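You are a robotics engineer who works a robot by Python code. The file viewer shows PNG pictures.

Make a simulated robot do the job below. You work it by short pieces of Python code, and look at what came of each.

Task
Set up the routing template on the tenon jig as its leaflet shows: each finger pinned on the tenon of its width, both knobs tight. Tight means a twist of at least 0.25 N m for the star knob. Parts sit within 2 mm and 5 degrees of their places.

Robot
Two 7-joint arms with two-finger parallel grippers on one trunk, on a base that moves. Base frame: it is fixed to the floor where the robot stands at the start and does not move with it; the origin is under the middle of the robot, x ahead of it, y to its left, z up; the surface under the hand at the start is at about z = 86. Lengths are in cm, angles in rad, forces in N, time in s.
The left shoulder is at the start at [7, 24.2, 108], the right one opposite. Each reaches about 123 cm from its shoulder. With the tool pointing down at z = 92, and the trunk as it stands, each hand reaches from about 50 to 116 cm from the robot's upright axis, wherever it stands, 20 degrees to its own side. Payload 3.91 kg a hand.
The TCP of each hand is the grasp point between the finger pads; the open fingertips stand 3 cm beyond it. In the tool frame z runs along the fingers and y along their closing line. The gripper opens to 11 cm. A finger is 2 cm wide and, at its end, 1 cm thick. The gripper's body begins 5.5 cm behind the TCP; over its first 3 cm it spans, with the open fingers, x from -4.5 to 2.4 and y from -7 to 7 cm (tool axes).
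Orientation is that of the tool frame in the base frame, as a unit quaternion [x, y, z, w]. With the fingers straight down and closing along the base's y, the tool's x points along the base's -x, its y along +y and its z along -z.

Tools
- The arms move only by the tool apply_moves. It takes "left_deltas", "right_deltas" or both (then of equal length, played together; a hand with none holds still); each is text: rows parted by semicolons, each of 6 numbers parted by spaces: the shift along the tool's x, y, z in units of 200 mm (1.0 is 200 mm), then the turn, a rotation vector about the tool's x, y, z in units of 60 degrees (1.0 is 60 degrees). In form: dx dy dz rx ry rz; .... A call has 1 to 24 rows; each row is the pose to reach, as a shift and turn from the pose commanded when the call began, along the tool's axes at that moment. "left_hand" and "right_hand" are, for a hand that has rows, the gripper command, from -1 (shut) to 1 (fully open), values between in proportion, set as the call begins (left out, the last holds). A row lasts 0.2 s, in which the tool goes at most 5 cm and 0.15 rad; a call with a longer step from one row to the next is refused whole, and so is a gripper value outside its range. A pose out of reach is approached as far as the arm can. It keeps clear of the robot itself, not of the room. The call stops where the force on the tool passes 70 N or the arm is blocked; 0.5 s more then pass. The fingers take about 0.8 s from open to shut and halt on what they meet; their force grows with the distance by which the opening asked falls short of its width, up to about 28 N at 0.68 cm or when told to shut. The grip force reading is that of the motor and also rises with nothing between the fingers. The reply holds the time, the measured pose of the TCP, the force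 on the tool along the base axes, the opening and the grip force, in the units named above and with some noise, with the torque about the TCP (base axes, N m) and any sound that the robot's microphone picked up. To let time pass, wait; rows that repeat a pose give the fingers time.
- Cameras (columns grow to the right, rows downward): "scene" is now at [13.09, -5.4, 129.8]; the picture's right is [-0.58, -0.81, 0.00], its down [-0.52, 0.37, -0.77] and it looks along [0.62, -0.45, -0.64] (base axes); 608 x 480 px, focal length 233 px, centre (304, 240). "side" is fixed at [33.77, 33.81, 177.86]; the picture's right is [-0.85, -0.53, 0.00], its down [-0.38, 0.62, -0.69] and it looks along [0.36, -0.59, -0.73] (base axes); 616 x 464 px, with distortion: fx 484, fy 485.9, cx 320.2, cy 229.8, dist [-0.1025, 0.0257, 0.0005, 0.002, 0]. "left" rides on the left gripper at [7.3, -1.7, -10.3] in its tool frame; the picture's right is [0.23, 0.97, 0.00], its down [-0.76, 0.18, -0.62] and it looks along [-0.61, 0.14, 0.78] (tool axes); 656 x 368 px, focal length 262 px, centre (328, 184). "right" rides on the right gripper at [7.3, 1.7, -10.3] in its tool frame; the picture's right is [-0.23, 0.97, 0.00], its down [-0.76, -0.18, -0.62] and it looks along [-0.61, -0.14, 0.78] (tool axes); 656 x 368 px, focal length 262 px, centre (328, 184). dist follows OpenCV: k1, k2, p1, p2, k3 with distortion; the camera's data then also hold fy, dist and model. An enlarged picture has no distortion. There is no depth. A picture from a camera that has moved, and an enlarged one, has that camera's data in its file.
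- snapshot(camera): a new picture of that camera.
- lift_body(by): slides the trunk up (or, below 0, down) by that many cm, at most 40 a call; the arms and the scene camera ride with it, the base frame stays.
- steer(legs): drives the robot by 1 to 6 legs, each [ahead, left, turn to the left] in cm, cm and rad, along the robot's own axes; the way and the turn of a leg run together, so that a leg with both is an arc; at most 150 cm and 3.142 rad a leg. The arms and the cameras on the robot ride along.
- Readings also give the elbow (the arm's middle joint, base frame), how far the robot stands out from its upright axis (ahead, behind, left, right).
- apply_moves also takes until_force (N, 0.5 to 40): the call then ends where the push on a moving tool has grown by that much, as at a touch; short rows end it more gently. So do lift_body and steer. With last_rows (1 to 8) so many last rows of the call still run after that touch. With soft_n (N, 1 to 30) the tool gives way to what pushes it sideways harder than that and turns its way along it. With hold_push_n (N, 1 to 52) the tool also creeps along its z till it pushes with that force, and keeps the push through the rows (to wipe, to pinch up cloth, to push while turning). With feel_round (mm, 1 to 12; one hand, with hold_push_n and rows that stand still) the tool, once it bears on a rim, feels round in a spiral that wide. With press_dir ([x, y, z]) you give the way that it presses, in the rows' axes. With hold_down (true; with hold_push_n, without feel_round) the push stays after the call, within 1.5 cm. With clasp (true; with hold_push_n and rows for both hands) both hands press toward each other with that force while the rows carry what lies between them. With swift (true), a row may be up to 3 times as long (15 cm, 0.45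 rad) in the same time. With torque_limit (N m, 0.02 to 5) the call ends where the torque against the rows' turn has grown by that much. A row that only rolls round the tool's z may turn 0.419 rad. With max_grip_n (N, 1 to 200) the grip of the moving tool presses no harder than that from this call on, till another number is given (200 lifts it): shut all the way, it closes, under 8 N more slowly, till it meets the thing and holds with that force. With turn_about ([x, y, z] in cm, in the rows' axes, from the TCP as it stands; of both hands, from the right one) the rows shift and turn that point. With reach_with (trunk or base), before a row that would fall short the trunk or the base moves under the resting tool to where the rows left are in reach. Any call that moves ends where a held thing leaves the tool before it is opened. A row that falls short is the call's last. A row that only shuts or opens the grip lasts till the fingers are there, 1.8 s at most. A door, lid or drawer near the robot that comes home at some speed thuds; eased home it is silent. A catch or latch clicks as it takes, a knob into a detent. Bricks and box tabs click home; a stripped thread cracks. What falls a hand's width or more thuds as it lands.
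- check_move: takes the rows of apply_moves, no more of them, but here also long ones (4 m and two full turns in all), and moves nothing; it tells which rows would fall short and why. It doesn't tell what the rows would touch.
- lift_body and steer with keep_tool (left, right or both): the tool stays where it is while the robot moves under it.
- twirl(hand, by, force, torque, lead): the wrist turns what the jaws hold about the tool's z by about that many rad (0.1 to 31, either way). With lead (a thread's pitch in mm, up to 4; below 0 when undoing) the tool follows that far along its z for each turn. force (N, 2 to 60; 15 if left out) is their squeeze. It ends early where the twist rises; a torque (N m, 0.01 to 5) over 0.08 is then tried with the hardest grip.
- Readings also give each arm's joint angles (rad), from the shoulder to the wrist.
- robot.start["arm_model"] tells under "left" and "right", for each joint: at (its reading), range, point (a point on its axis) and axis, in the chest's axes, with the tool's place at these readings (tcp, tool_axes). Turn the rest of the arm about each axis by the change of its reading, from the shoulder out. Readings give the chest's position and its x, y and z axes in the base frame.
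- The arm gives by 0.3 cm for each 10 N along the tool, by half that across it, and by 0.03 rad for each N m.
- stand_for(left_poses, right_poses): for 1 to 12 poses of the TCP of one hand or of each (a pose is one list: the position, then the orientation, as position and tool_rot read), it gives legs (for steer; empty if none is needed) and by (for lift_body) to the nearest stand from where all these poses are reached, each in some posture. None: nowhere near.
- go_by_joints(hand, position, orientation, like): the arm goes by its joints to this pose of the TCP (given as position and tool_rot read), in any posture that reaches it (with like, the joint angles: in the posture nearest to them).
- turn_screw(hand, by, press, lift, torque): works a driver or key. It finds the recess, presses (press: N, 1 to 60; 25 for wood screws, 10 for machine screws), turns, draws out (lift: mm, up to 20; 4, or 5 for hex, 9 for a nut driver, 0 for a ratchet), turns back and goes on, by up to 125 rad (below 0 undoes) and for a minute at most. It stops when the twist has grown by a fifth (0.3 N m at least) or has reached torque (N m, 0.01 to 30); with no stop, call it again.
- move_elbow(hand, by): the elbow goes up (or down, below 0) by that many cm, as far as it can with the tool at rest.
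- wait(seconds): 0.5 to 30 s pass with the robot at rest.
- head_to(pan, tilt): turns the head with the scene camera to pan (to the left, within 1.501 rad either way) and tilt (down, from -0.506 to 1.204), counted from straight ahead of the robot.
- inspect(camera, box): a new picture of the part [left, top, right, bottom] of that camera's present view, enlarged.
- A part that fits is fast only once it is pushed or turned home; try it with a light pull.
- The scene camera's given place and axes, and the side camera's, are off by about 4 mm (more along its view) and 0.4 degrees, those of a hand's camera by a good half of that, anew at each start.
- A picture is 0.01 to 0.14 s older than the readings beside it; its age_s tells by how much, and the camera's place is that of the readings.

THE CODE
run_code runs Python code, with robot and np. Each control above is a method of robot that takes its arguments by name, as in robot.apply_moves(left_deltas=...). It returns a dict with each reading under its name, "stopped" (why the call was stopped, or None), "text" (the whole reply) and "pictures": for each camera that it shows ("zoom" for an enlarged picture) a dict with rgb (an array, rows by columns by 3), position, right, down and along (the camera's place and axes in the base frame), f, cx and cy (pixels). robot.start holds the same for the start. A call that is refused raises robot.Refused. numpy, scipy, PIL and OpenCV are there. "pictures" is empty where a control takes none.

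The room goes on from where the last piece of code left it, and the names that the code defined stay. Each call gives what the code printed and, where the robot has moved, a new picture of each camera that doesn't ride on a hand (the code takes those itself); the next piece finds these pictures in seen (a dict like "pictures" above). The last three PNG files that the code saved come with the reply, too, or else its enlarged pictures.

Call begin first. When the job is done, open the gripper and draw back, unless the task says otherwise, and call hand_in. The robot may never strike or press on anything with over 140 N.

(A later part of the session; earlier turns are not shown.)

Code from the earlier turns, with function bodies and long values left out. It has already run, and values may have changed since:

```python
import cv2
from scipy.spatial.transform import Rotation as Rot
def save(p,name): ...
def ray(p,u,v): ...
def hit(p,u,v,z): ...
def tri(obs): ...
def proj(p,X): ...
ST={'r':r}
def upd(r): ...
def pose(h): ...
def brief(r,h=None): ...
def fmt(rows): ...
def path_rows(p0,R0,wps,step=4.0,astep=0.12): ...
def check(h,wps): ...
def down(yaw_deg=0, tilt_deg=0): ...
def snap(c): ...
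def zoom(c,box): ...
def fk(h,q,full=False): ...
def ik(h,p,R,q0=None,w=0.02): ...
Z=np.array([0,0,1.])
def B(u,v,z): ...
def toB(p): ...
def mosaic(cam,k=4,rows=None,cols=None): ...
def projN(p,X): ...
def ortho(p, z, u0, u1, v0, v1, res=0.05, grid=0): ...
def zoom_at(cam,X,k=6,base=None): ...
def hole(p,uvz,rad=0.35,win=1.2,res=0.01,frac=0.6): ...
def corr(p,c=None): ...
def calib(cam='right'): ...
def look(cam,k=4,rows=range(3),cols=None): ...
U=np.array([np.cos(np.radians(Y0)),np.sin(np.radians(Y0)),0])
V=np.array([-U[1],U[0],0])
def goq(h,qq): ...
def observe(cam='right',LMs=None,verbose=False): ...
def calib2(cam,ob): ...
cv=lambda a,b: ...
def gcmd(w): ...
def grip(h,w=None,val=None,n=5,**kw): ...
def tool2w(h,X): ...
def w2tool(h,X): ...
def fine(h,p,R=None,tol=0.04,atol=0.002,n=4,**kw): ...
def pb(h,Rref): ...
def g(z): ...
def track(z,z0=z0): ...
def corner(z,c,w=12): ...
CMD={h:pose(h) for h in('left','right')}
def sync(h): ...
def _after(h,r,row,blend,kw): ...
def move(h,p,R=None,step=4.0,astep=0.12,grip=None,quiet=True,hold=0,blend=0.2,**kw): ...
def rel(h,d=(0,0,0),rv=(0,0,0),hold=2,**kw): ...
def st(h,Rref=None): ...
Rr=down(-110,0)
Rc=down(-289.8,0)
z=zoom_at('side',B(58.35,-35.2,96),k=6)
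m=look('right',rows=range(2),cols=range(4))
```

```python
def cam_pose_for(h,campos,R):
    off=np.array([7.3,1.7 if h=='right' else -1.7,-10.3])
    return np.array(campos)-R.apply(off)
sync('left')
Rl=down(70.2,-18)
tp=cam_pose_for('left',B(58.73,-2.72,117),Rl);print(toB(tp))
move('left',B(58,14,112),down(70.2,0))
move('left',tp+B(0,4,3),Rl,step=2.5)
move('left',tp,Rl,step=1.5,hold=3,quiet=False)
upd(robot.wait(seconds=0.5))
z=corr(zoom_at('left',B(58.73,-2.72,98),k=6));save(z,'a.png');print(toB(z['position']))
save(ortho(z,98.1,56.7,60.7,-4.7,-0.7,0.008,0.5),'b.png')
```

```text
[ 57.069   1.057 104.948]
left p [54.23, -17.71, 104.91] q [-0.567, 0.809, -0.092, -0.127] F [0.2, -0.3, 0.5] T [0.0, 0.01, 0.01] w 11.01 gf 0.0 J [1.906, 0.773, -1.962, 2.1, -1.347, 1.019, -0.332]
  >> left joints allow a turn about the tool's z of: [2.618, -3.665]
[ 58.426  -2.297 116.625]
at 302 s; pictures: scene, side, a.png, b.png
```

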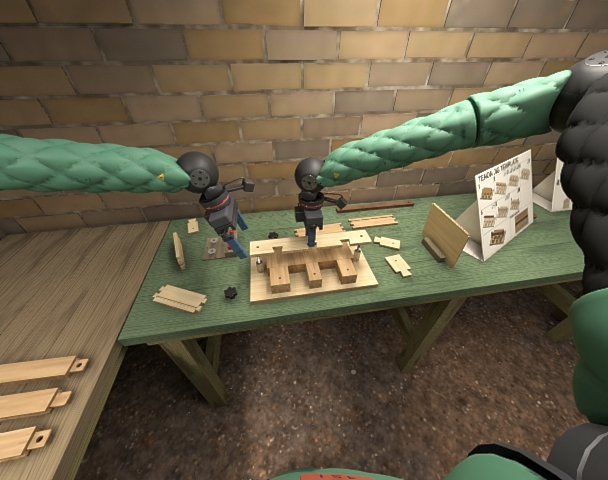

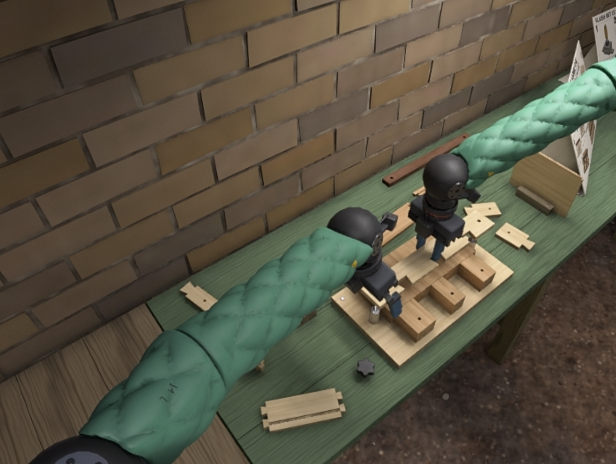

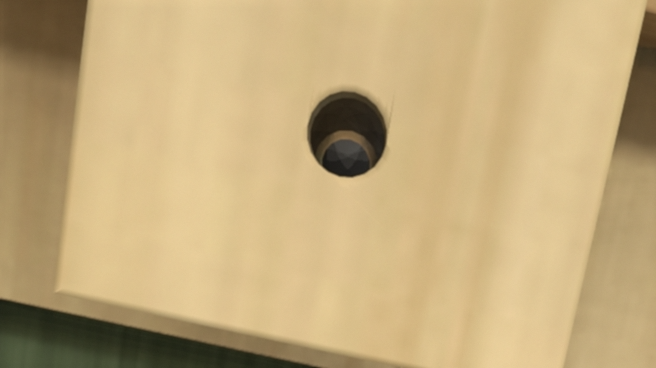

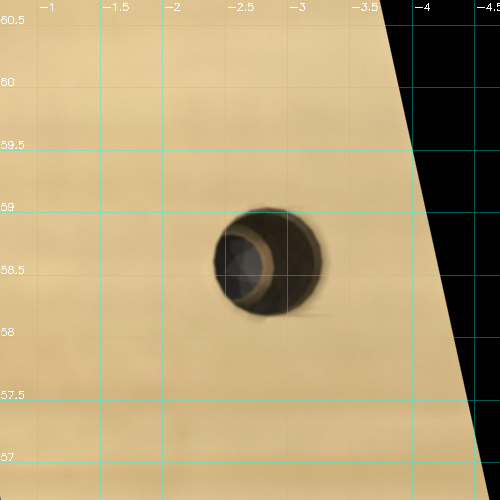

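```python
from scipy.ndimage import map_coordinates,gaussian_filter1d
def edge(p,z,a,b,win=0.35,n=40,sign=0,ch=None,res=0.005):
    a=np.array(a,float);b=np.array(b,float);t=(b-a)/np.linalg.norm(b-a);nr=np.array([-t[1],t[0]])
    s=np.arange(-win,win,res);pts=[]
    img=p['rgb'].astype(np.float32);img=img[...,0] if ch is None else img@np.array(ch,np.float32)
    L=np.linalg.norm(b-a)/n
    for k in np.linspace(0,1,n):
        prof=0
        for o in(-0.3*L,0,0.3*L):
            c=a+(b-a)*k+o*t;P=c+s[:,None]*nr
            X=P[:,:1]*U+P[:,1:]*V+z*Z;x,y=projN(p,X)
            prof=prof+map_coordinates(img,[y-.5,x-.5],order=1)
        d=gaussian_filter1d(prof,3,order=1);d=np.abs(d) if sign==0 else d*sign
        i=np.argmax(d[5:-5])+5;off=0.5*(d[i-1]-d[i+1])/(d[i-1]-2*d[i]+d[i+1]+1e-9)
        pts.append((k,s[i]+np.clip(off,-1,1)*res))
    pts=np.array(pts);best=None
    for i in range(n):
        for j in range(i+n//4,n,3):
            m_=(pts[j,1]-pts[i,1])/(pts[j,0]-pts[i,0]);ok=np.abs(pts[i,1]+m_*(pts[:,0]-pts[i,0])-pts[:,1])<0.015
            if best is None or ok.sum()>best.sum(): best=ok
    c=np.polyfit(pts[best,0],pts[best,1],1)
    return a+nr*c[1],b+nr*(c[0]+c[1]),best.mean()
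def show_edge(n,e):
    a,b,q=e;d=b-a
    ang=np.degrees(np.arctan(-d[0]/d[1])) if abs(d[1])>abs(d[0]) else np.degrees(np.arctan(d[1]/d[0]))
    print(n,a,b,'yaw %.3f'%ang,'ok %.2f'%q);return ang
rel('right',(-0.03,0.28,0))
upd(robot.wait(seconds=0.5));st('right',Rc)
m=look('right',rows=range(2),cols=range(4))
save(ortho(m,98.1,52,66,-28,-12,0.02,1),'a.png');save(ortho(m,91.8,46,72,-30,0,0.035,2),'b.png')
z=corr(zoom_at('left',B(58.73,-2.72,98),k=6));save(ortho(z,98.1,57.5,59.7,-3.7,-1.5,0.005,0.5),'c.png')
```

```text
right uvz [ 59.682 -18.83  100.05 ] cmd [ 59.776 -18.702 100.166] rot [ 0.253 -0.041  0.263] F [-0.3  0.8 -1.9] T [-0.    0.01  0.01] w 3.4 gf 28.0
at 303 s; pictures: scene, side, a.png, b.png, c.png
```

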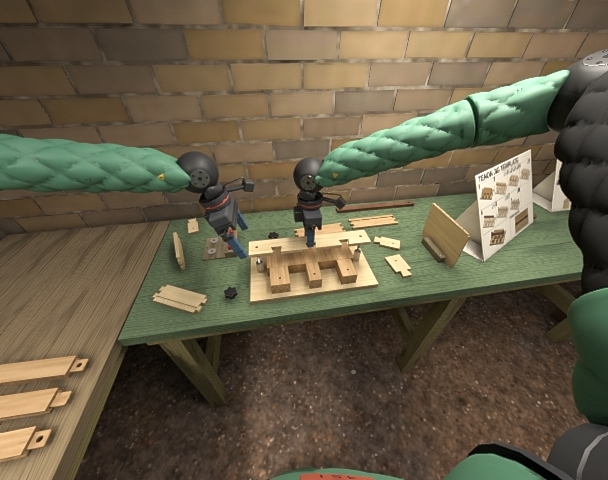

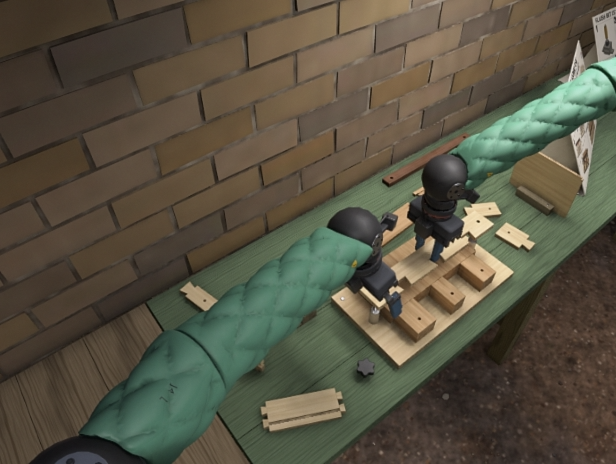

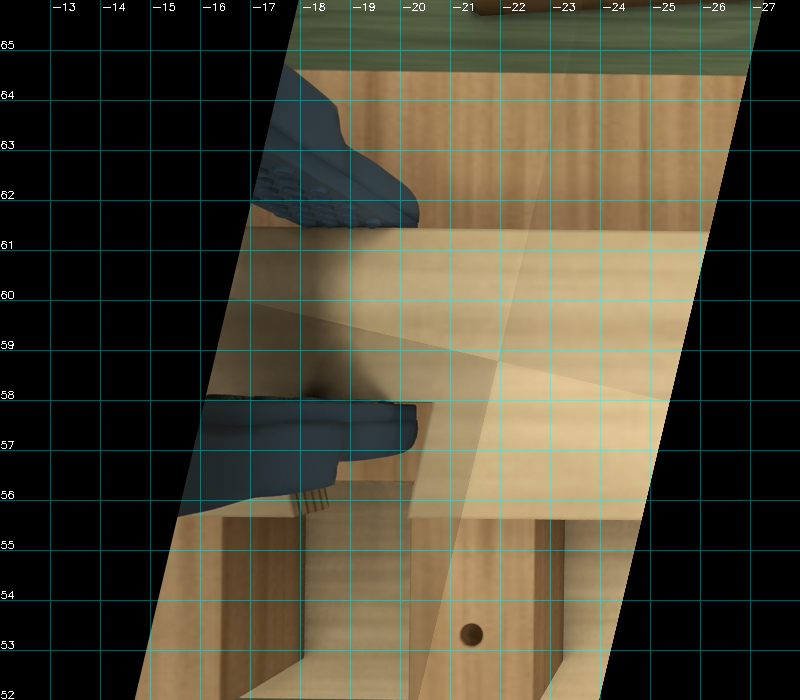

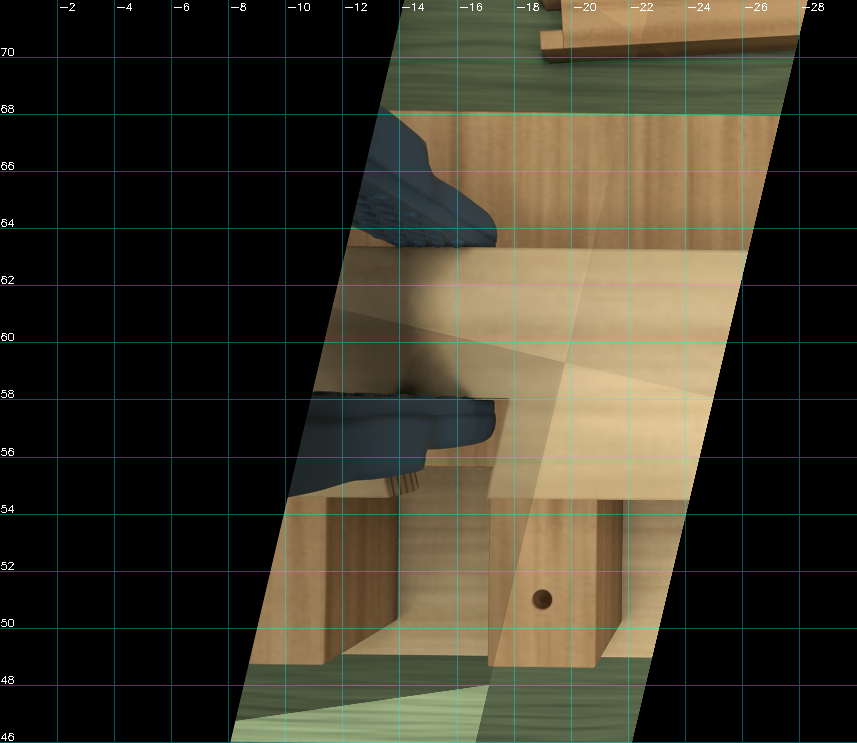

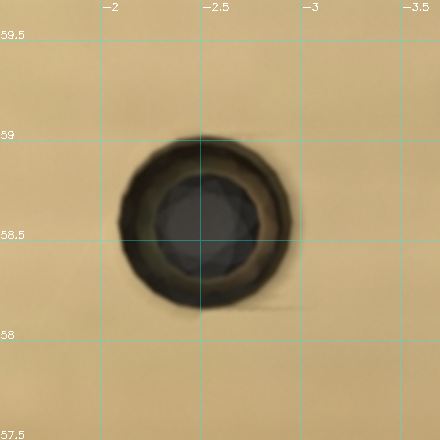

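```python
def yawcheck(m,zc):
    G=[0,1,0]
    a=show_edge('comb back',edge(m,zc,(61.45,-20.6),(61.37,-26),ch=G))
    b=show_edge('comb front',edge(m,zc,(55.68,-15.8),(55.6,-24.7),ch=G,n=60))
    c=show_edge('wp back',edge(m,91.8,(68.1,-14.5),(67.95,-27)))
    d=show_edge('tenon front',edge(m,91.8,(48.78,-9),(48.62,-20.7),n=60))
yawcheck(m,98.1)
```

```text
comb back [ 61.429 -20.6  ] [ 61.37 -26.  ] yaw -0.630 ok 1.00
comb front [ 55.674 -15.8  ] [ 55.6 -24.7] yaw -0.478 ok 0.62
wp back [ 68.12 -14.5 ] [ 67.956 -27.   ] yaw -0.750 ok 1.00
tenon front [48.756 -9.   ] [ 48.632 -20.7  ] yaw -0.608 ok 0.52
at 303 s; pictures: none, as the robot has not moved
```

```python
for i in range(5):
    r=rel('right',(0,0,-0.3),hold=3);st('right',Rc)
    F=toB(r['right_contact_force']);T=toB(r['right_wrist_torque'])
    if F[2]>1.5 or abs(T[0])>0.15: break
z=corr(zoom_at('left',B(58.73,-2.72,97),k=6));save(ortho(z,96.8,57.5,59.7,-3.7,-1.5,0.005,0.5),'c.png')
save(zoom_at('side',B(58.35,-35.2,96),k=6),'b.png')
save(zoom_at('scene',B(58.5,-19,96),k=3),'a.png')
```

```text
right uvz [ 59.799 -18.831  99.73 ] cmd [ 59.776 -18.702  99.866] rot [ 0.253 -0.041  0.263] F [ 0.7 -0.5 -0.8] T [ 0.   -0.03 -0.01] w 3.4 gf 28.0
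right uvz [ 59.764 -18.822  99.51 ] cmd [ 59.776 -18.702  99.566] rot [ 0.253 -0.041  0.263] F [-0.6 -0.2 -1.8] T [ 0.02 -0.03  0.02] w 3.4 gf 28.2
right uvz [ 59.875 -18.805  99.22 ] cmd [ 59.776 -18.702  99.266] rot [0.16  0.026 0.009] F [-1.1  0.1 -2.2] T [-0.06 -0.01 -0.06] w 3.4 gf 27.8
right uvz [ 59.924 -18.915  98.99 ] cmd [ 59.776 -18.702  98.966] rot [ 0.253 -0.041  0.009] F [-0.5  0.2 -2.3] T [ 0.01  0.   -0.11] w 3.45 gf 28.4
right uvz [ 59.842 -18.954  98.62 ] cmd [ 59.776 -18.702  98.666] rot [ 0.253 -0.041  0.009] F [-0.2  0.  -1.8] T [ 0.04 -0.01 -0.06] w 3.45 gf 27.9
at 308 s; pictures: scene, side, c.png, b.png, a.png
```

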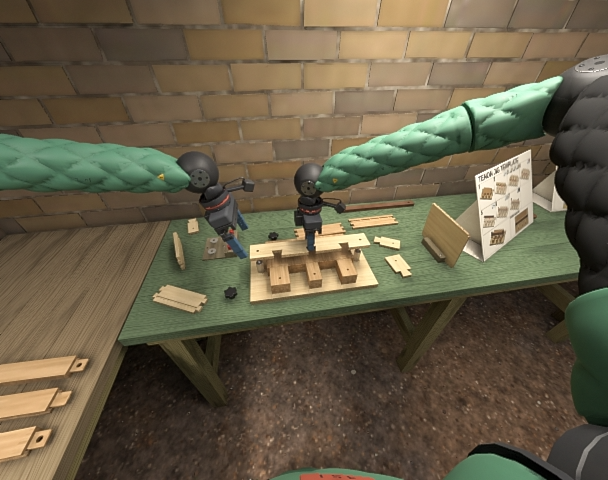

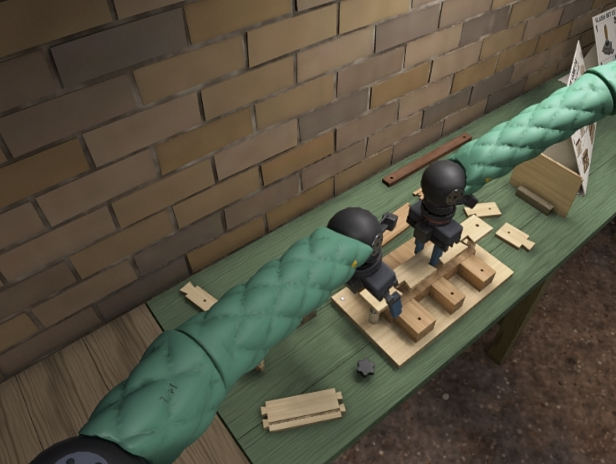

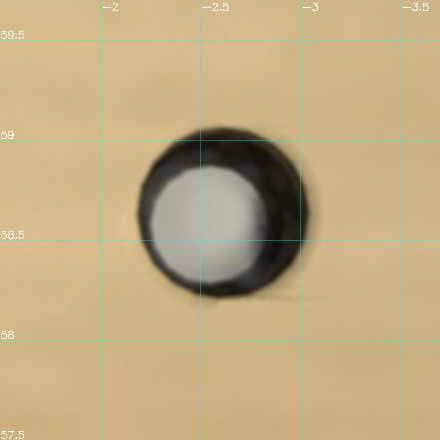

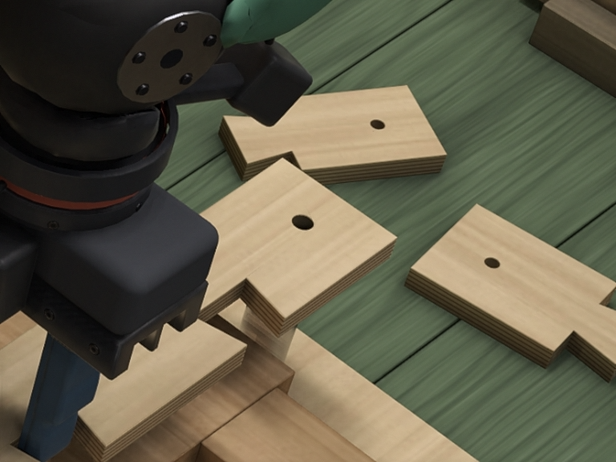

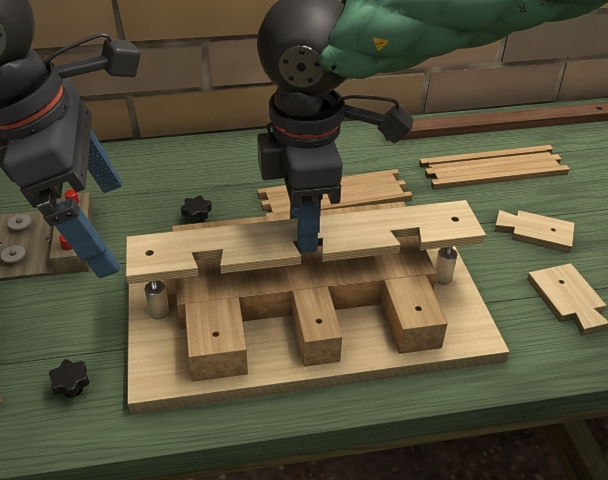

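```python
rel('right',(0.03,0,0),rv=(0,0,-0.002))
for i in range(12):
    r=rel('right',(0,0,-0.35),hold=3);st('right',Rc)
    F=toB(r['right_contact_force']);T=toB(r['right_wrist_torque'])
    if F[2]>2 or abs(T[0])>0.2: break
save(zoom_at('side',B(58.35,-35.2,94),k=6),'b.png')
save(zoom_at('scene',B(58.5,-19,94),k=3),'a.png')
```

```text
right uvz [ 59.746 -18.892  98.27 ] cmd [ 59.806 -18.702  98.316] rot [ 0.253 -0.041  0.009] F [-0.2  0.2 -1.5] T [ 0.04 -0.02 -0.07] w 3.45 gf 28.2
right uvz [ 59.863 -18.862  97.85 ] cmd [ 59.806 -18.702  97.966] rot [ 0.253 -0.041  0.009] F [-1.3 -0.8 -1.7] T [ 0.01 -0.02 -0.05] w 3.45 gf 27.7
right uvz [ 59.751 -19.028  97.49 ] cmd [ 59.806 -18.702  97.616] rot [ 0.253 -0.041  0.009] F [-0.2 -0.1 -1. ] T [ 0.02 -0.03 -0.03] w 3.45 gf 28.0
right uvz [ 59.851 -18.919  97.05 ] cmd [ 59.806 -18.702  97.266] rot [ 0.253 -0.041  0.009] F [-1.7  0.1 -1.4] T [-0.02  0.02 -0.03] w 3.45 gf 27.7
right uvz [ 59.791 -18.898  96.83 ] cmd [ 59.806 -18.702  96.916] rot [0.16  0.026 0.263] F [ 0.1  0.9 -1.2] T [ 0.03  0.   -0.04] w 3.45 gf 27.6
right uvz [ 59.842 -18.711  96.5  ] cmd [ 59.806 -18.702  96.566] rot [0.16  0.026 0.263] F [ 0.   1.4 -1.5] T [-0.01  0.01 -0.02] w 3.45 gf 27.7
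right uvz [ 59.756 -18.889  96.18 ] cmd [ 59.806 -18.702  96.216] rot [ 0.186 -0.134  0.169] F [-0.3  0.3 -1.3] T [-0.04  0.04  0.03] w 3.45 gf 27.8
right uvz [ 59.84  -18.765  95.76 ] cmd [ 59.806 -18.702  95.866] rot [0.16  0.026 0.169] F [-3.8  1.2 -0.7] T [-0.01  0.05 -0.08] w 3.45 gf 28.0
right uvz [ 59.762 -18.876  95.46 ] cmd [ 59.806 -18.702  95.516] rot [ 0.186 -0.134  0.169] F [ 0.1  0.1 -1.5] T [ 0.03 -0.03 -0.11] w 3.45 gf 27.7
right uvz [ 59.873 -18.922  94.98 ] cmd [ 59.806 -18.702  95.166] rot [ 0.186 -0.134  0.169] F [-0.  -1.4 -1.8] T [-0.02 -0.03 -0.06] w 3.45 gf 28.1
right uvz [ 59.72  -18.848  94.9  ] cmd [ 59.806 -18.702  94.816] rot [ 0.186 -0.134  0.169] F [-0.6  0.6 -0.4] T [-0.   -0.02 -0.07] w 3.45 gf 27.9
right uvz [ 59.72  -18.848  94.86 ] cmd [ 59.806 -18.702  94.466] rot [ 0.093 -0.067  0.169] F [-0.7  0.9  9.4] T [-0.1   0.04 -0.1 ] w 3.41 gf 28.1
at 319 s; pictures: scene, side, b.png, a.png
```

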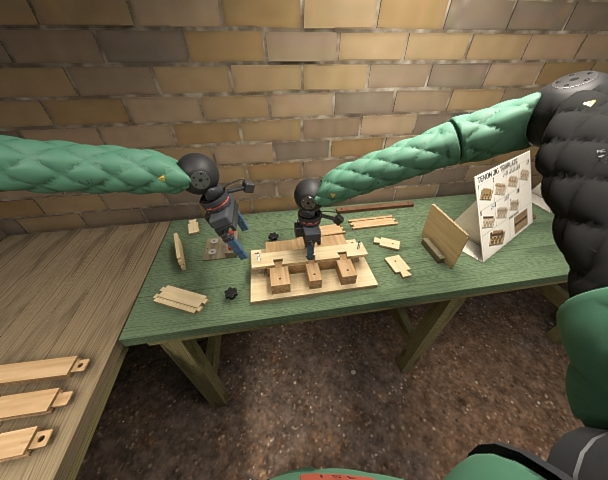

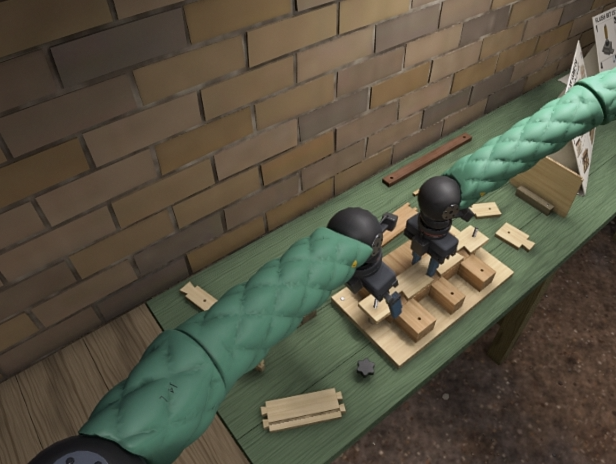

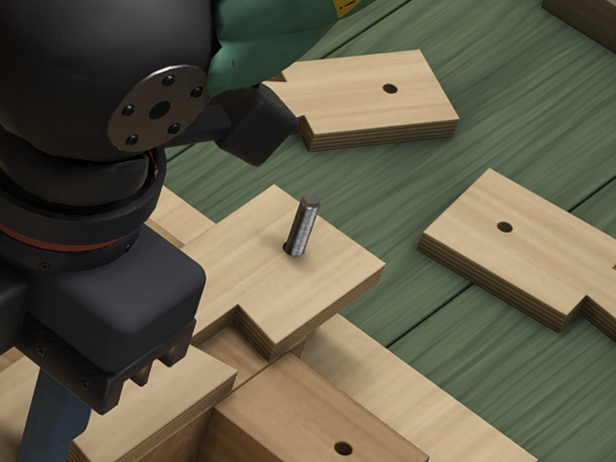

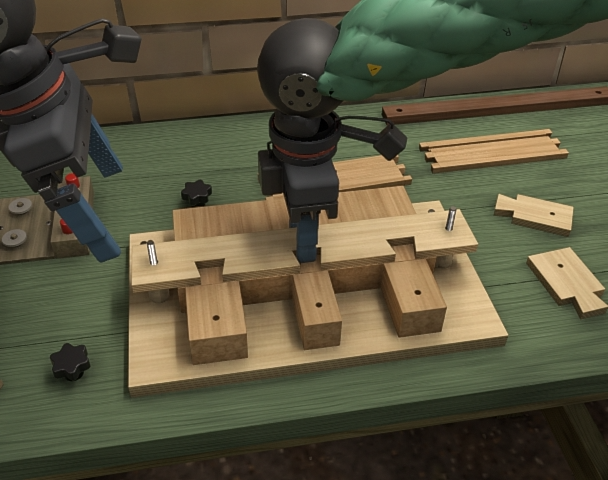

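```python
rel('right',(0,-0.1,0.3));st('right',Rc)
grip('right',w=4.2);st('right',Rc)
rel('right',(0,0,2),step=0.5);st('right',Rc)
move('right',B(58,-19,106),Rc,step=2.5)
move('left',B(60,16,114),down(70,0))
move('right',B(56,-19,110),down(-200,0),grip=1)
move('right',B(52,-20,112),down(-110,0))
move('right',B(52,-21,112),down(-19.8,0),hold=2)
m=look('right',rows=range(2),cols=range(4))
save(ortho(m,91.8,46,64,-36,-2,0.03,1),'a.png')
for n,va,vb in[('t1',-5.7,-11.3),('t2',-17,-20.8),('t3',-26.9,-31.6)]:
    e1=edge(m,91.8,(49.5,va),(54,va),win=0.6);e2=edge(m,91.8,(49.5,vb),(54,vb),win=0.6)
    print(n,e1,e2,'width',(e1[0][1]+e1[1][1]-e2[0][1]-e2[1][1])/2)
```

```text
right uvz [ 59.72  -18.848  94.86 ] cmd [ 59.806 -18.802  94.766] rot [ 0.093 -0.067  0.169] F [0.3 1.4 0.8] T [-0.11 -0.03 -0.02] w 3.41 gf 27.6
right uvz [ 59.705 -18.896  94.86 ] cmd [ 59.806 -18.802  94.766] rot [0.    0.    0.103] F [-1.2  0.2  4.1] T [-0.02 -0.03  0.02] w 4.17 gf 0.0
right uvz [ 59.722 -18.943  96.58 ] cmd [ 59.806 -18.802  96.766] rot [0.134 0.186 0.103] F [-0.4 -1.4 -0.2] T [-0.01  0.02  0.06] w 4.17 gf 0.1
t1 (array([49.5  , -5.844]), array([54.   , -5.883]), np.float64(0.825)) (array([ 49.5  , -11.358]), array([ 54.   , -11.409]), np.float64(1.0)) width 5.520047253939225
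t2 (array([ 49.5 , -17.07]), array([ 54.   , -17.113]), np.float64(1.0)) (array([ 49.5  , -20.802]), array([ 54.   , -20.866]), np.float64(1.0)) width 3.7420280351773805
t3 (array([ 49.5  , -26.994]), array([ 54.   , -27.039]), np.float64(1.0)) (array([ 49.5  , -31.653]), array([ 54.   , -31.685]), np.float64(0.825)) width 4.652500551378873
at 337 s; pictures: scene, side, a.png
```

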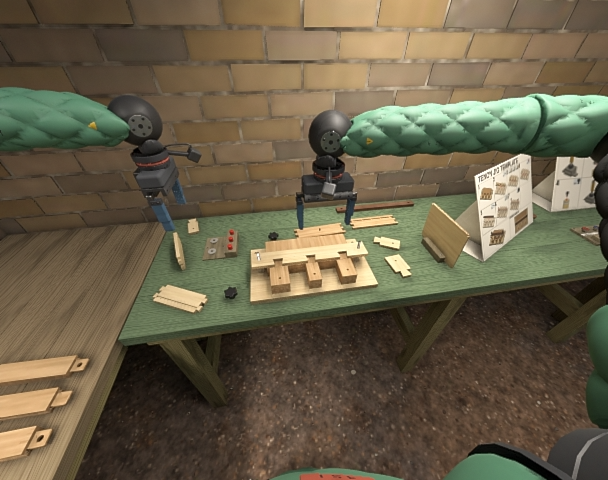

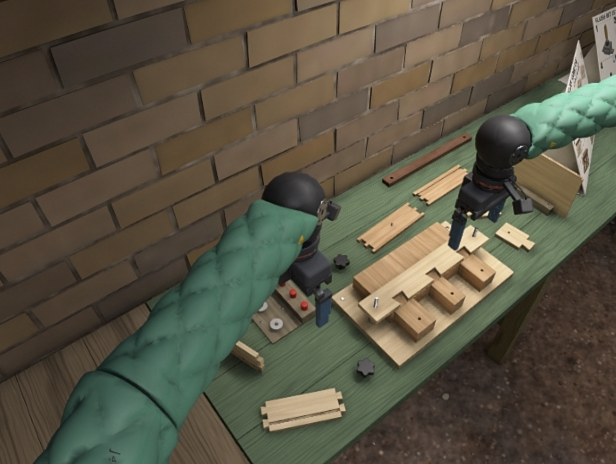

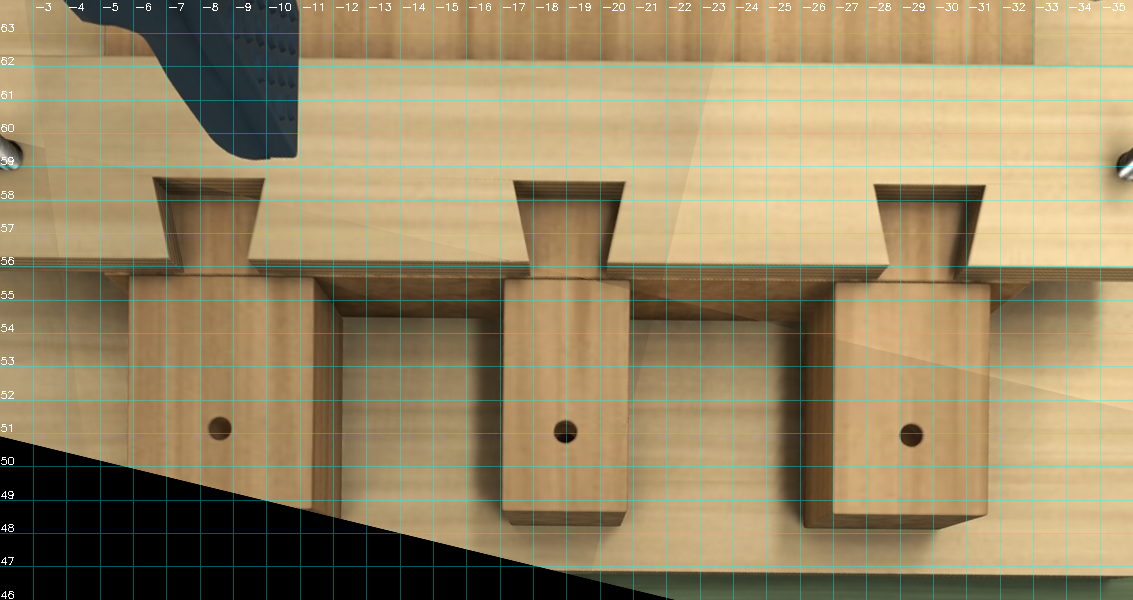

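```python
move('right',B(56,-47,108),down(-19.8,0),hold=2)
m=look('right',rows=range(2),cols=range(4))
save(ortho(m,87.2,46,72,-66,-38,0.025,1),'a.png')
```

```text
at 340 s; pictures: scene, side, a.png
```

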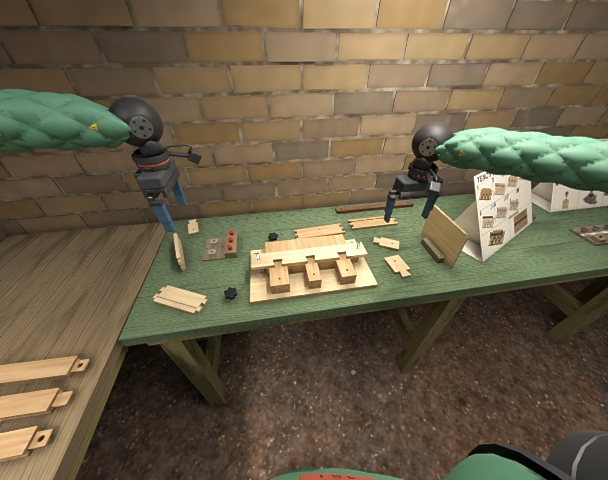

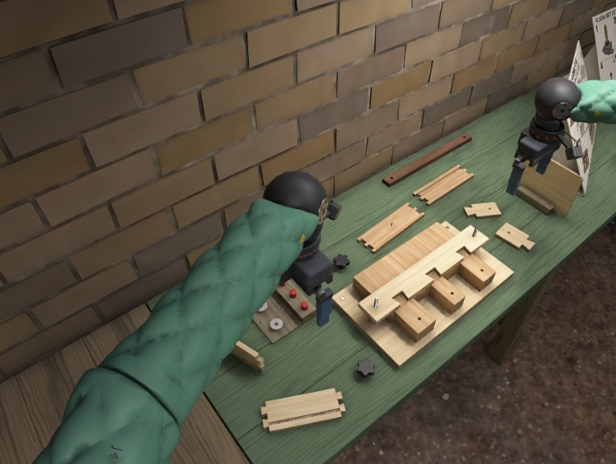

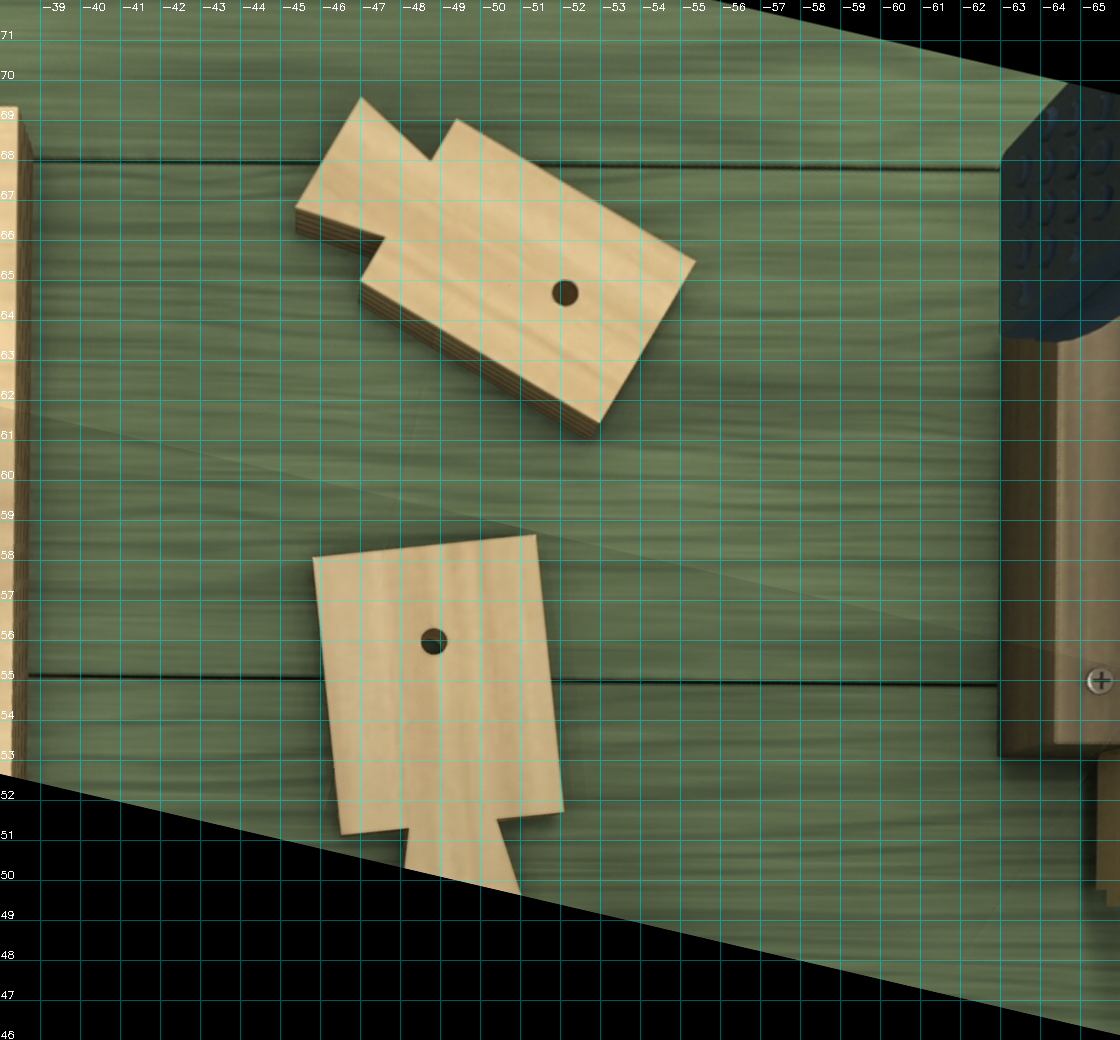

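```python
def touch_down(h,zmin,force=3,step=0.2):
    p,R=CMD[h];t=p.copy();t[2]=zmin
    p0,R0=CMD[h];rows=path_rows(p0,R0,[(t,R)],step,0.1)[:24]
    r=upd(robot.apply_moves(**{h+'_deltas':fmt(rows)},until_force=force))
    if r['stopped']:
        q=p.copy();q[2]=pose(h)[0][2];CMD[h]=(q,R)
    else: _after(h,r,rows[-1],0,{})
    print('touch' if r['stopped'] else 'no touch',end=' ');st(h)
    return r
def pick_flat(h,u,v,yaw,wopen,zg=89.15,zpre=92,lift=98):
    R=down(yaw,0)
    move(h,B(u,v,103),R,grip=gcmd(wopen))
    move(h,B(u,v,zpre),R,step=2.5,hold=3);st(h)
    touch_down(h,88.4)
    zt=pose(h)[0][2]
    if zt>89.35: print('stopped high');return False
    move(h,B(u,v,zt+0.17),R,hold=2,blend=0)
    grip(h,val=-1,n=6);upd(robot.wait(seconds=0.5));st(h)
    rel(h,(0,0,1.5),step=0.5);move(h,B(u,v,lift),R,step=2.5,hold=2);st(h)
    return True
move('right',B(64,-48,106),down(-140.1,0))
pick_flat('right',65.9,-50.1,-140.1,6.4)
z=zoom_at('right',tool2w('right',[1.5,0,2]),k=2);save(z,'b.png')
```

```text
right uvz [ 65.984 -50.001  91.79 ] cmd [ 65.917 -50.08   91.958] rot [-0.245  0.155  0.186] F [-0.1 -0.3  0. ] T [ 0.02  0.02 -0.02] w 6.4 gf 0.1
touch right uvz [ 66.013 -50.023  89.   ] cmd [ 65.917 -50.08   89.   ] rot [-0.245  0.155  0.039] F [-0.1 -0.4  0.3] T [0.06 0.01 0.  ] w 6.4 gf 0.1
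right uvz [ 65.921 -50.034  89.21 ] cmd [ 65.9  -50.1   89.17] rot [ 0.072 -0.089  0.34 ] F [-0.4  1.  -0.3] T [0.03 0.02 0.  ] w 4.61 gf 28.1
right uvz [ 65.932 -50.094  98.03 ] cmd [ 65.906 -50.099  98.006] rot [-0.013 -0.129  0.272] F [ 0.2  0.5 -1.2] T [ 0.01  0.01 -0.02] w 4.61 gf 28.2
at 356 s; pictures: scene, side, b.png
```

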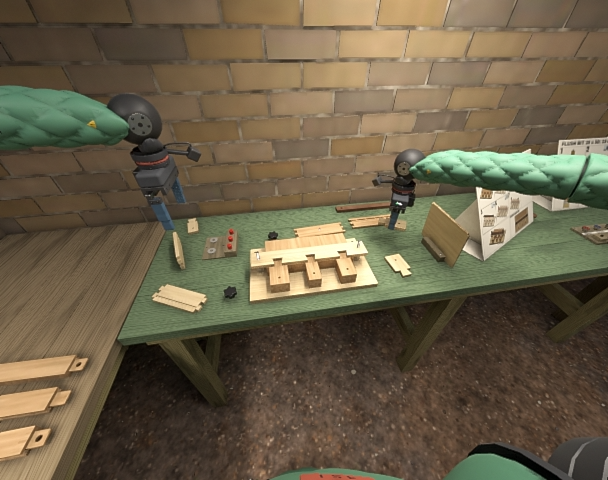

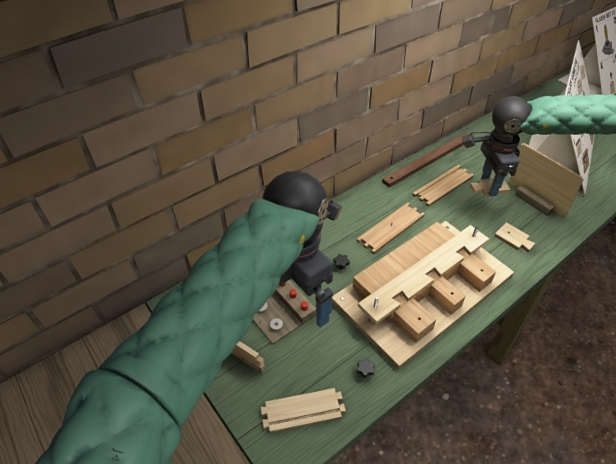

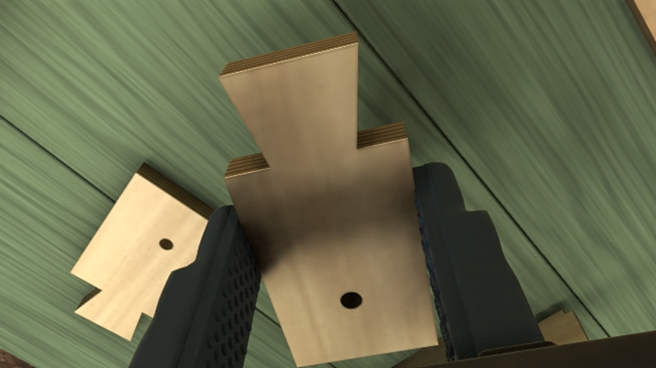

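```python
Rf=down(-199.8,0)
move('right',B(62,-46,103),down(-170,0),step=3)
move('right',B(53.37,-29.33,102),Rf,step=3)
move('right',B(53.37,-29.3,96.5),Rf,step=1.2,hold=3)
upd(robot.wait(seconds=0.5));st('right',Rf)
m=corr(mosaic('right',4,rows=range(2),cols=[1,2]))
save(m['rgb'][:736,800:1800],'a.png')
save(ortho(m,92.95,48,62,-35,-23,0.015,1),'b.png')
```

```text
right uvz [ 53.336 -29.342  96.5  ] cmd [ 53.365 -29.308  96.5  ] rot [ 0.15  -0.208  0.103] F [ 0.4  0.4 -0.1] T [0.02 0.03 0.04] w 4.61 gf 27.8
at 362 s; pictures: scene, side, a.png, b.png
```

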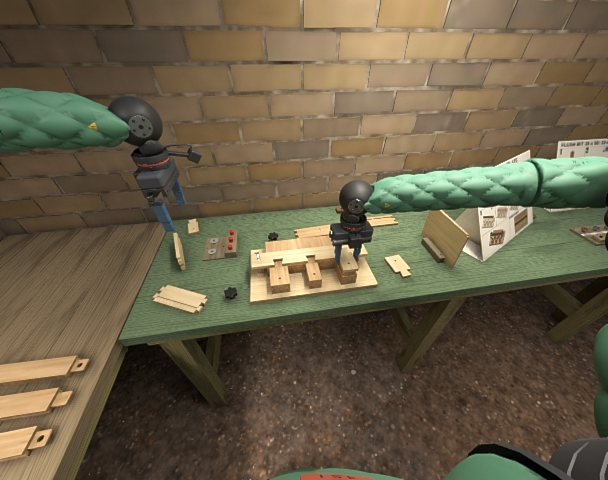

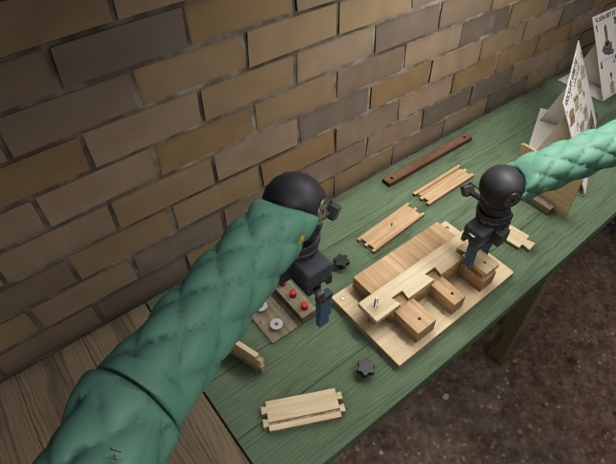

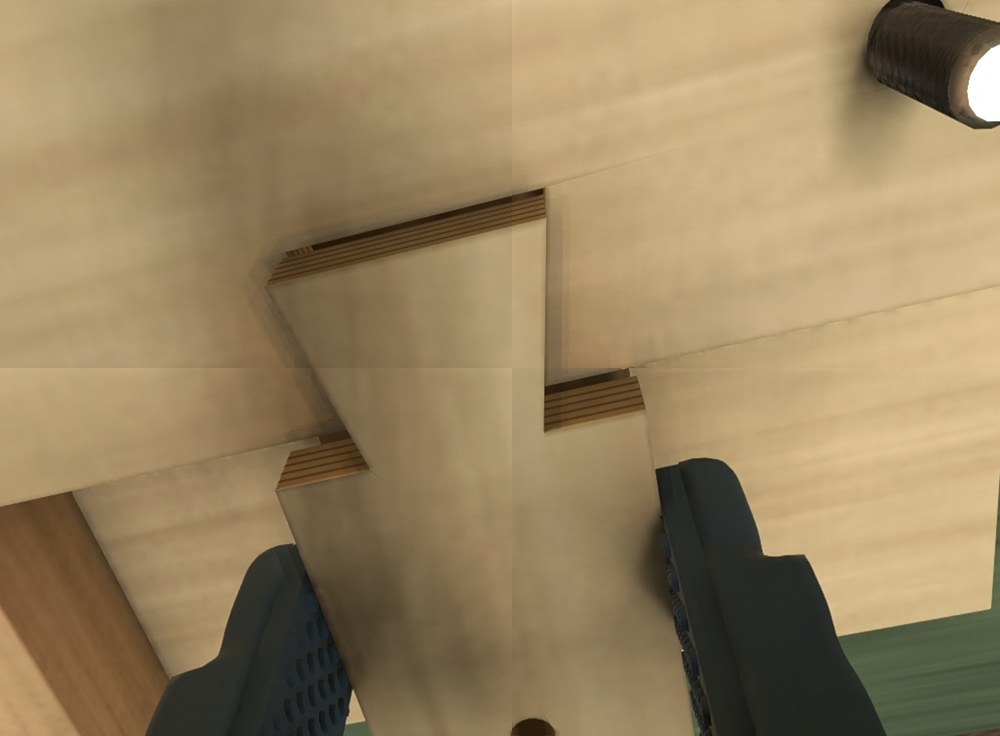

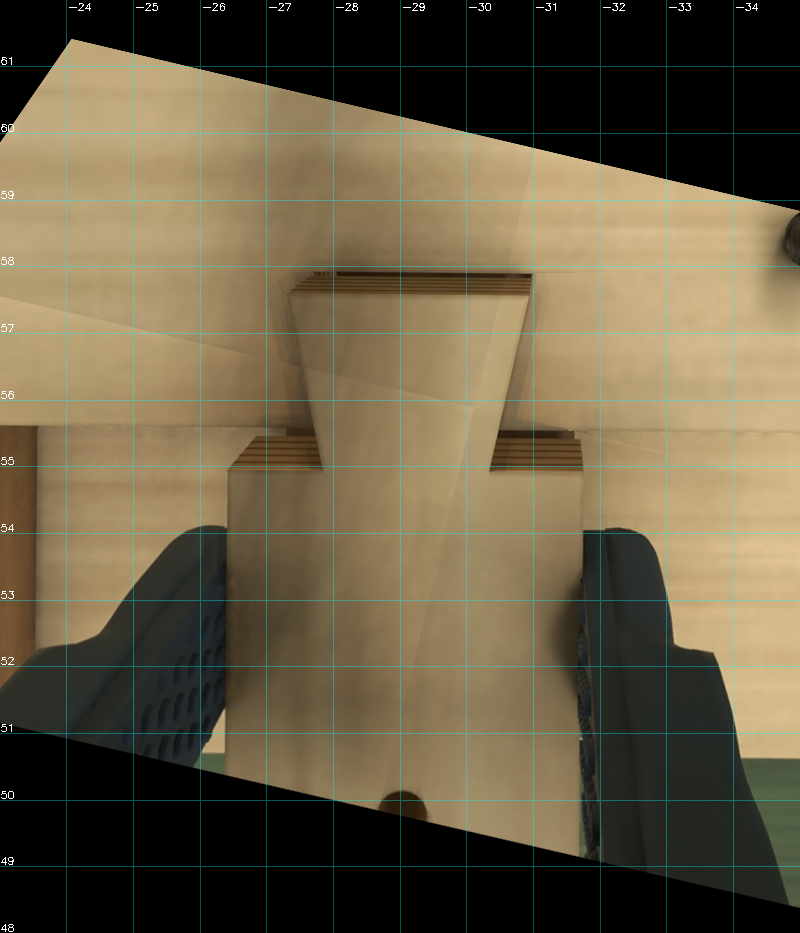

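```python
def FT(h): return toB(ST['r'][h+'_contact_force']),toB(ST['r'][h+'_wrist_torque'])
def descend(h,dz,n,fmax=2.0,f0=0):
    for i in range(n):
        rel(h,(0,0,-dz),hold=4);st(h)
        if FT(h)[0][2]-f0>fmax: return True
    return False
def sockpic(h,vs,name='b.png',z=92.95):
    p=corr(zoom_at(h,B(56.8,vs,93.2),k=4));save(ortho(p,z,54.3,58.8,vs-3.2,vs+3.2,0.008,0.5),name);print('cam',toB(p['position']));return p
descend('right',0.15,5)
p=sockpic('right',-29.33)
```

```text
right uvz [ 53.406 -29.328  96.33 ] cmd [ 53.365 -29.308  96.35 ] rot [ 0.12  -0.166  0.082] F [-0.4  0.4 -0.5] T [ 0.01 -0.01 -0.03] w 4.61 gf 28.3
right uvz [ 53.423 -29.438  96.16 ] cmd [ 53.365 -29.308  96.2  ] rot [ 0.12  -0.166  0.082] F [-0.1 -0.8  0.6] T [-0.03  0.02  0.  ] w 4.61 gf 27.2
right uvz [ 53.429 -29.426  96.12 ] cmd [ 53.365 -29.308  96.05 ] rot [ 0.044 -0.411 -0.031] F [-1.1 -0.2  3.2] T [-0.05 -0.07  0.  ] w 4.61 gf 27.9
cam [ 60.507 -31.264 106.612]
at 365 s; pictures: scene, side, b.png
```

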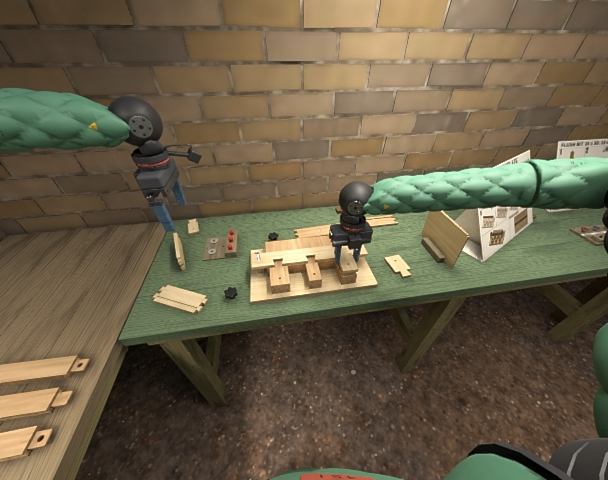

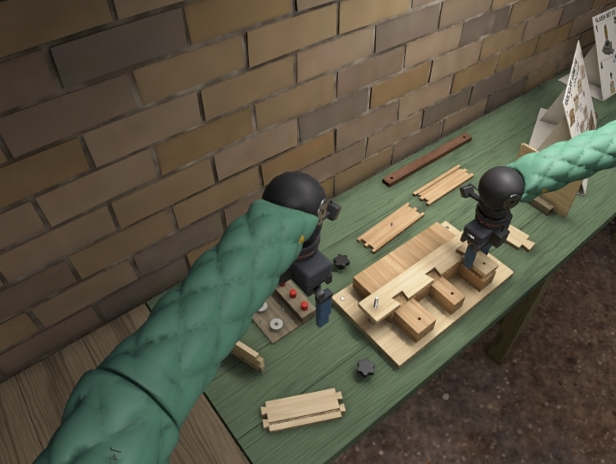

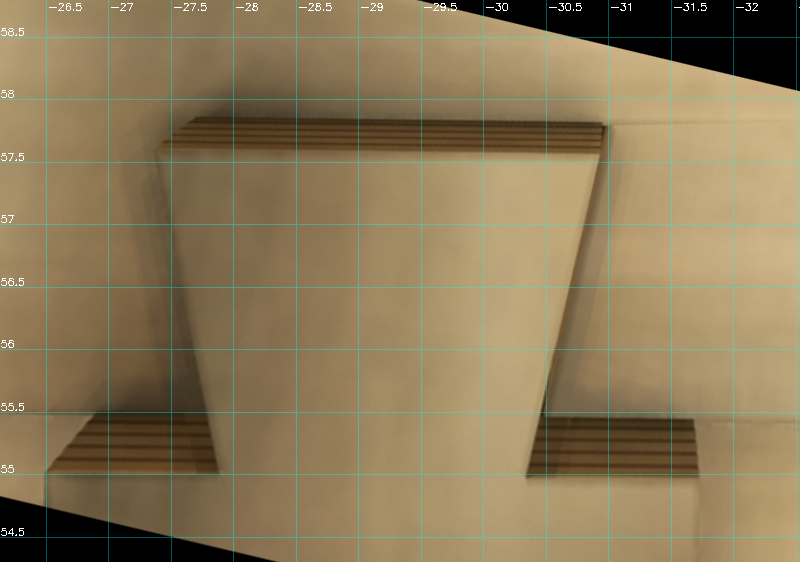

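```python
for d in [(-0.05,-0.02,0),(-0.05,-0.02,0),(-0.05,0,0)]:
    rel('right',d,hold=4);st('right')
    if FT('right')[0][2]<0.8: break
p=sockpic('right',-29.33)
```

```text
right uvz [ 53.405 -29.296  95.95 ] cmd [ 53.315 -29.328  96.05 ] rot [ 0.252 -0.261  0.082] F [-1.  -0.1 -0.8] T [-0.    0.01  0.02] w 4.61 gf 28.2
cam [ 60.549 -31.292 106.362]
at 367 s; pictures: scene, side, b.png
```

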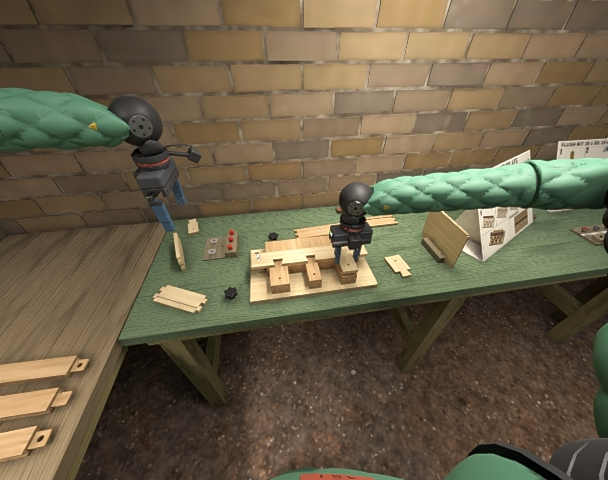

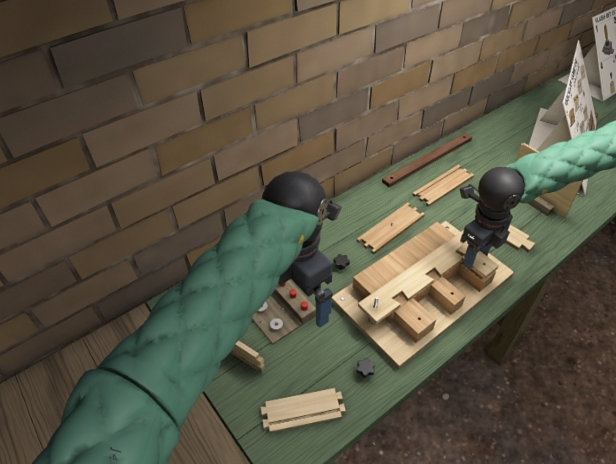

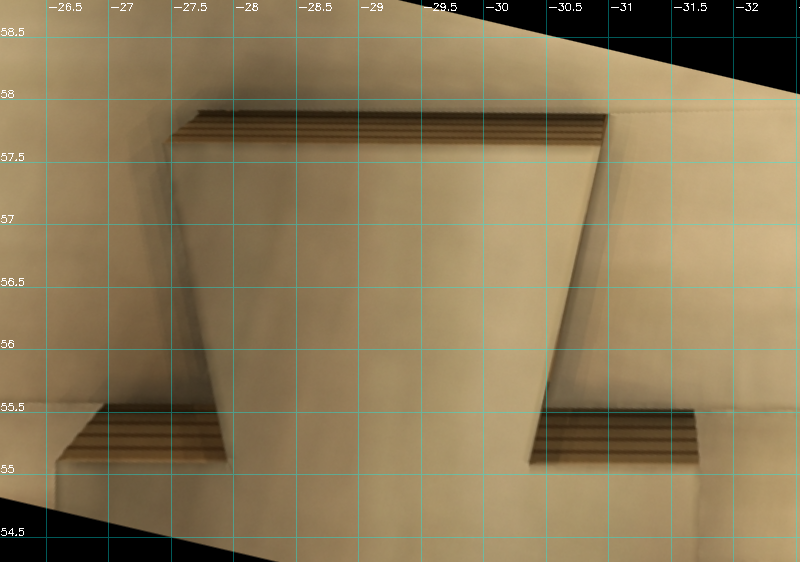

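```python
descend('right',0.2,8,fmax=4)
p=sockpic('right',-29.33)
```

```text
right uvz [ 53.368 -29.341  95.73 ] cmd [ 53.315 -29.328  95.85 ] rot [ 0.27  -0.374  0.082] F [-0.4 -0.6 -0.2] T [-0.02 -0.03 -0.02] w 4.61 gf 27.7
right uvz [ 53.264 -29.346  95.53 ] cmd [ 53.315 -29.328  95.65 ] rot [ 0.27  -0.374  0.082] F [-0.2  0.2  0.5] T [-0.03 -0.01 -0.04] w 4.61 gf 27.9
right uvz [ 53.234 -29.292  95.52 ] cmd [ 53.315 -29.328  95.45 ] rot [ 0.27  -0.374  0.082] F [-0.1 -0.4 -0.1] T [-0.03 -0.04  0.02] w 4.61 gf 28.4
right uvz [ 53.218 -29.277  95.17 ] cmd [ 53.315 -29.328  95.25 ] rot [ 0.139 -0.279  0.082] F [-0.8 -0.7 -0.2] T [-0.01  0.02 -0.03] w 4.61 gf 28.3
right uvz [ 53.316 -29.285  94.96 ] cmd [ 53.315 -29.328  95.05 ] rot [ 0.139 -0.279  0.082] F [ 0.2  0.7 -0.7] T [0.01 0.04 0.  ] w 4.61 gf 27.7
right uvz [ 53.338 -29.256  94.92 ] cmd [ 53.315 -29.328  94.85 ] rot [-0.143  0.023  0.082] F [-0.6 -0.8  3.8] T [-0.09  0.05  0.  ] w 4.61 gf 28.2
right uvz [ 53.335 -29.247  94.91 ] cmd [ 53.315 -29.328  94.65 ] rot [-0.256  0.004  0.082] F [-1.  -1.3  8.4] T [-0.13  0.05  0.01] w 4.61 gf 27.1
cam [ 60.736 -31.344 105.263]
at 374 s; pictures: scene, side, b.png
```

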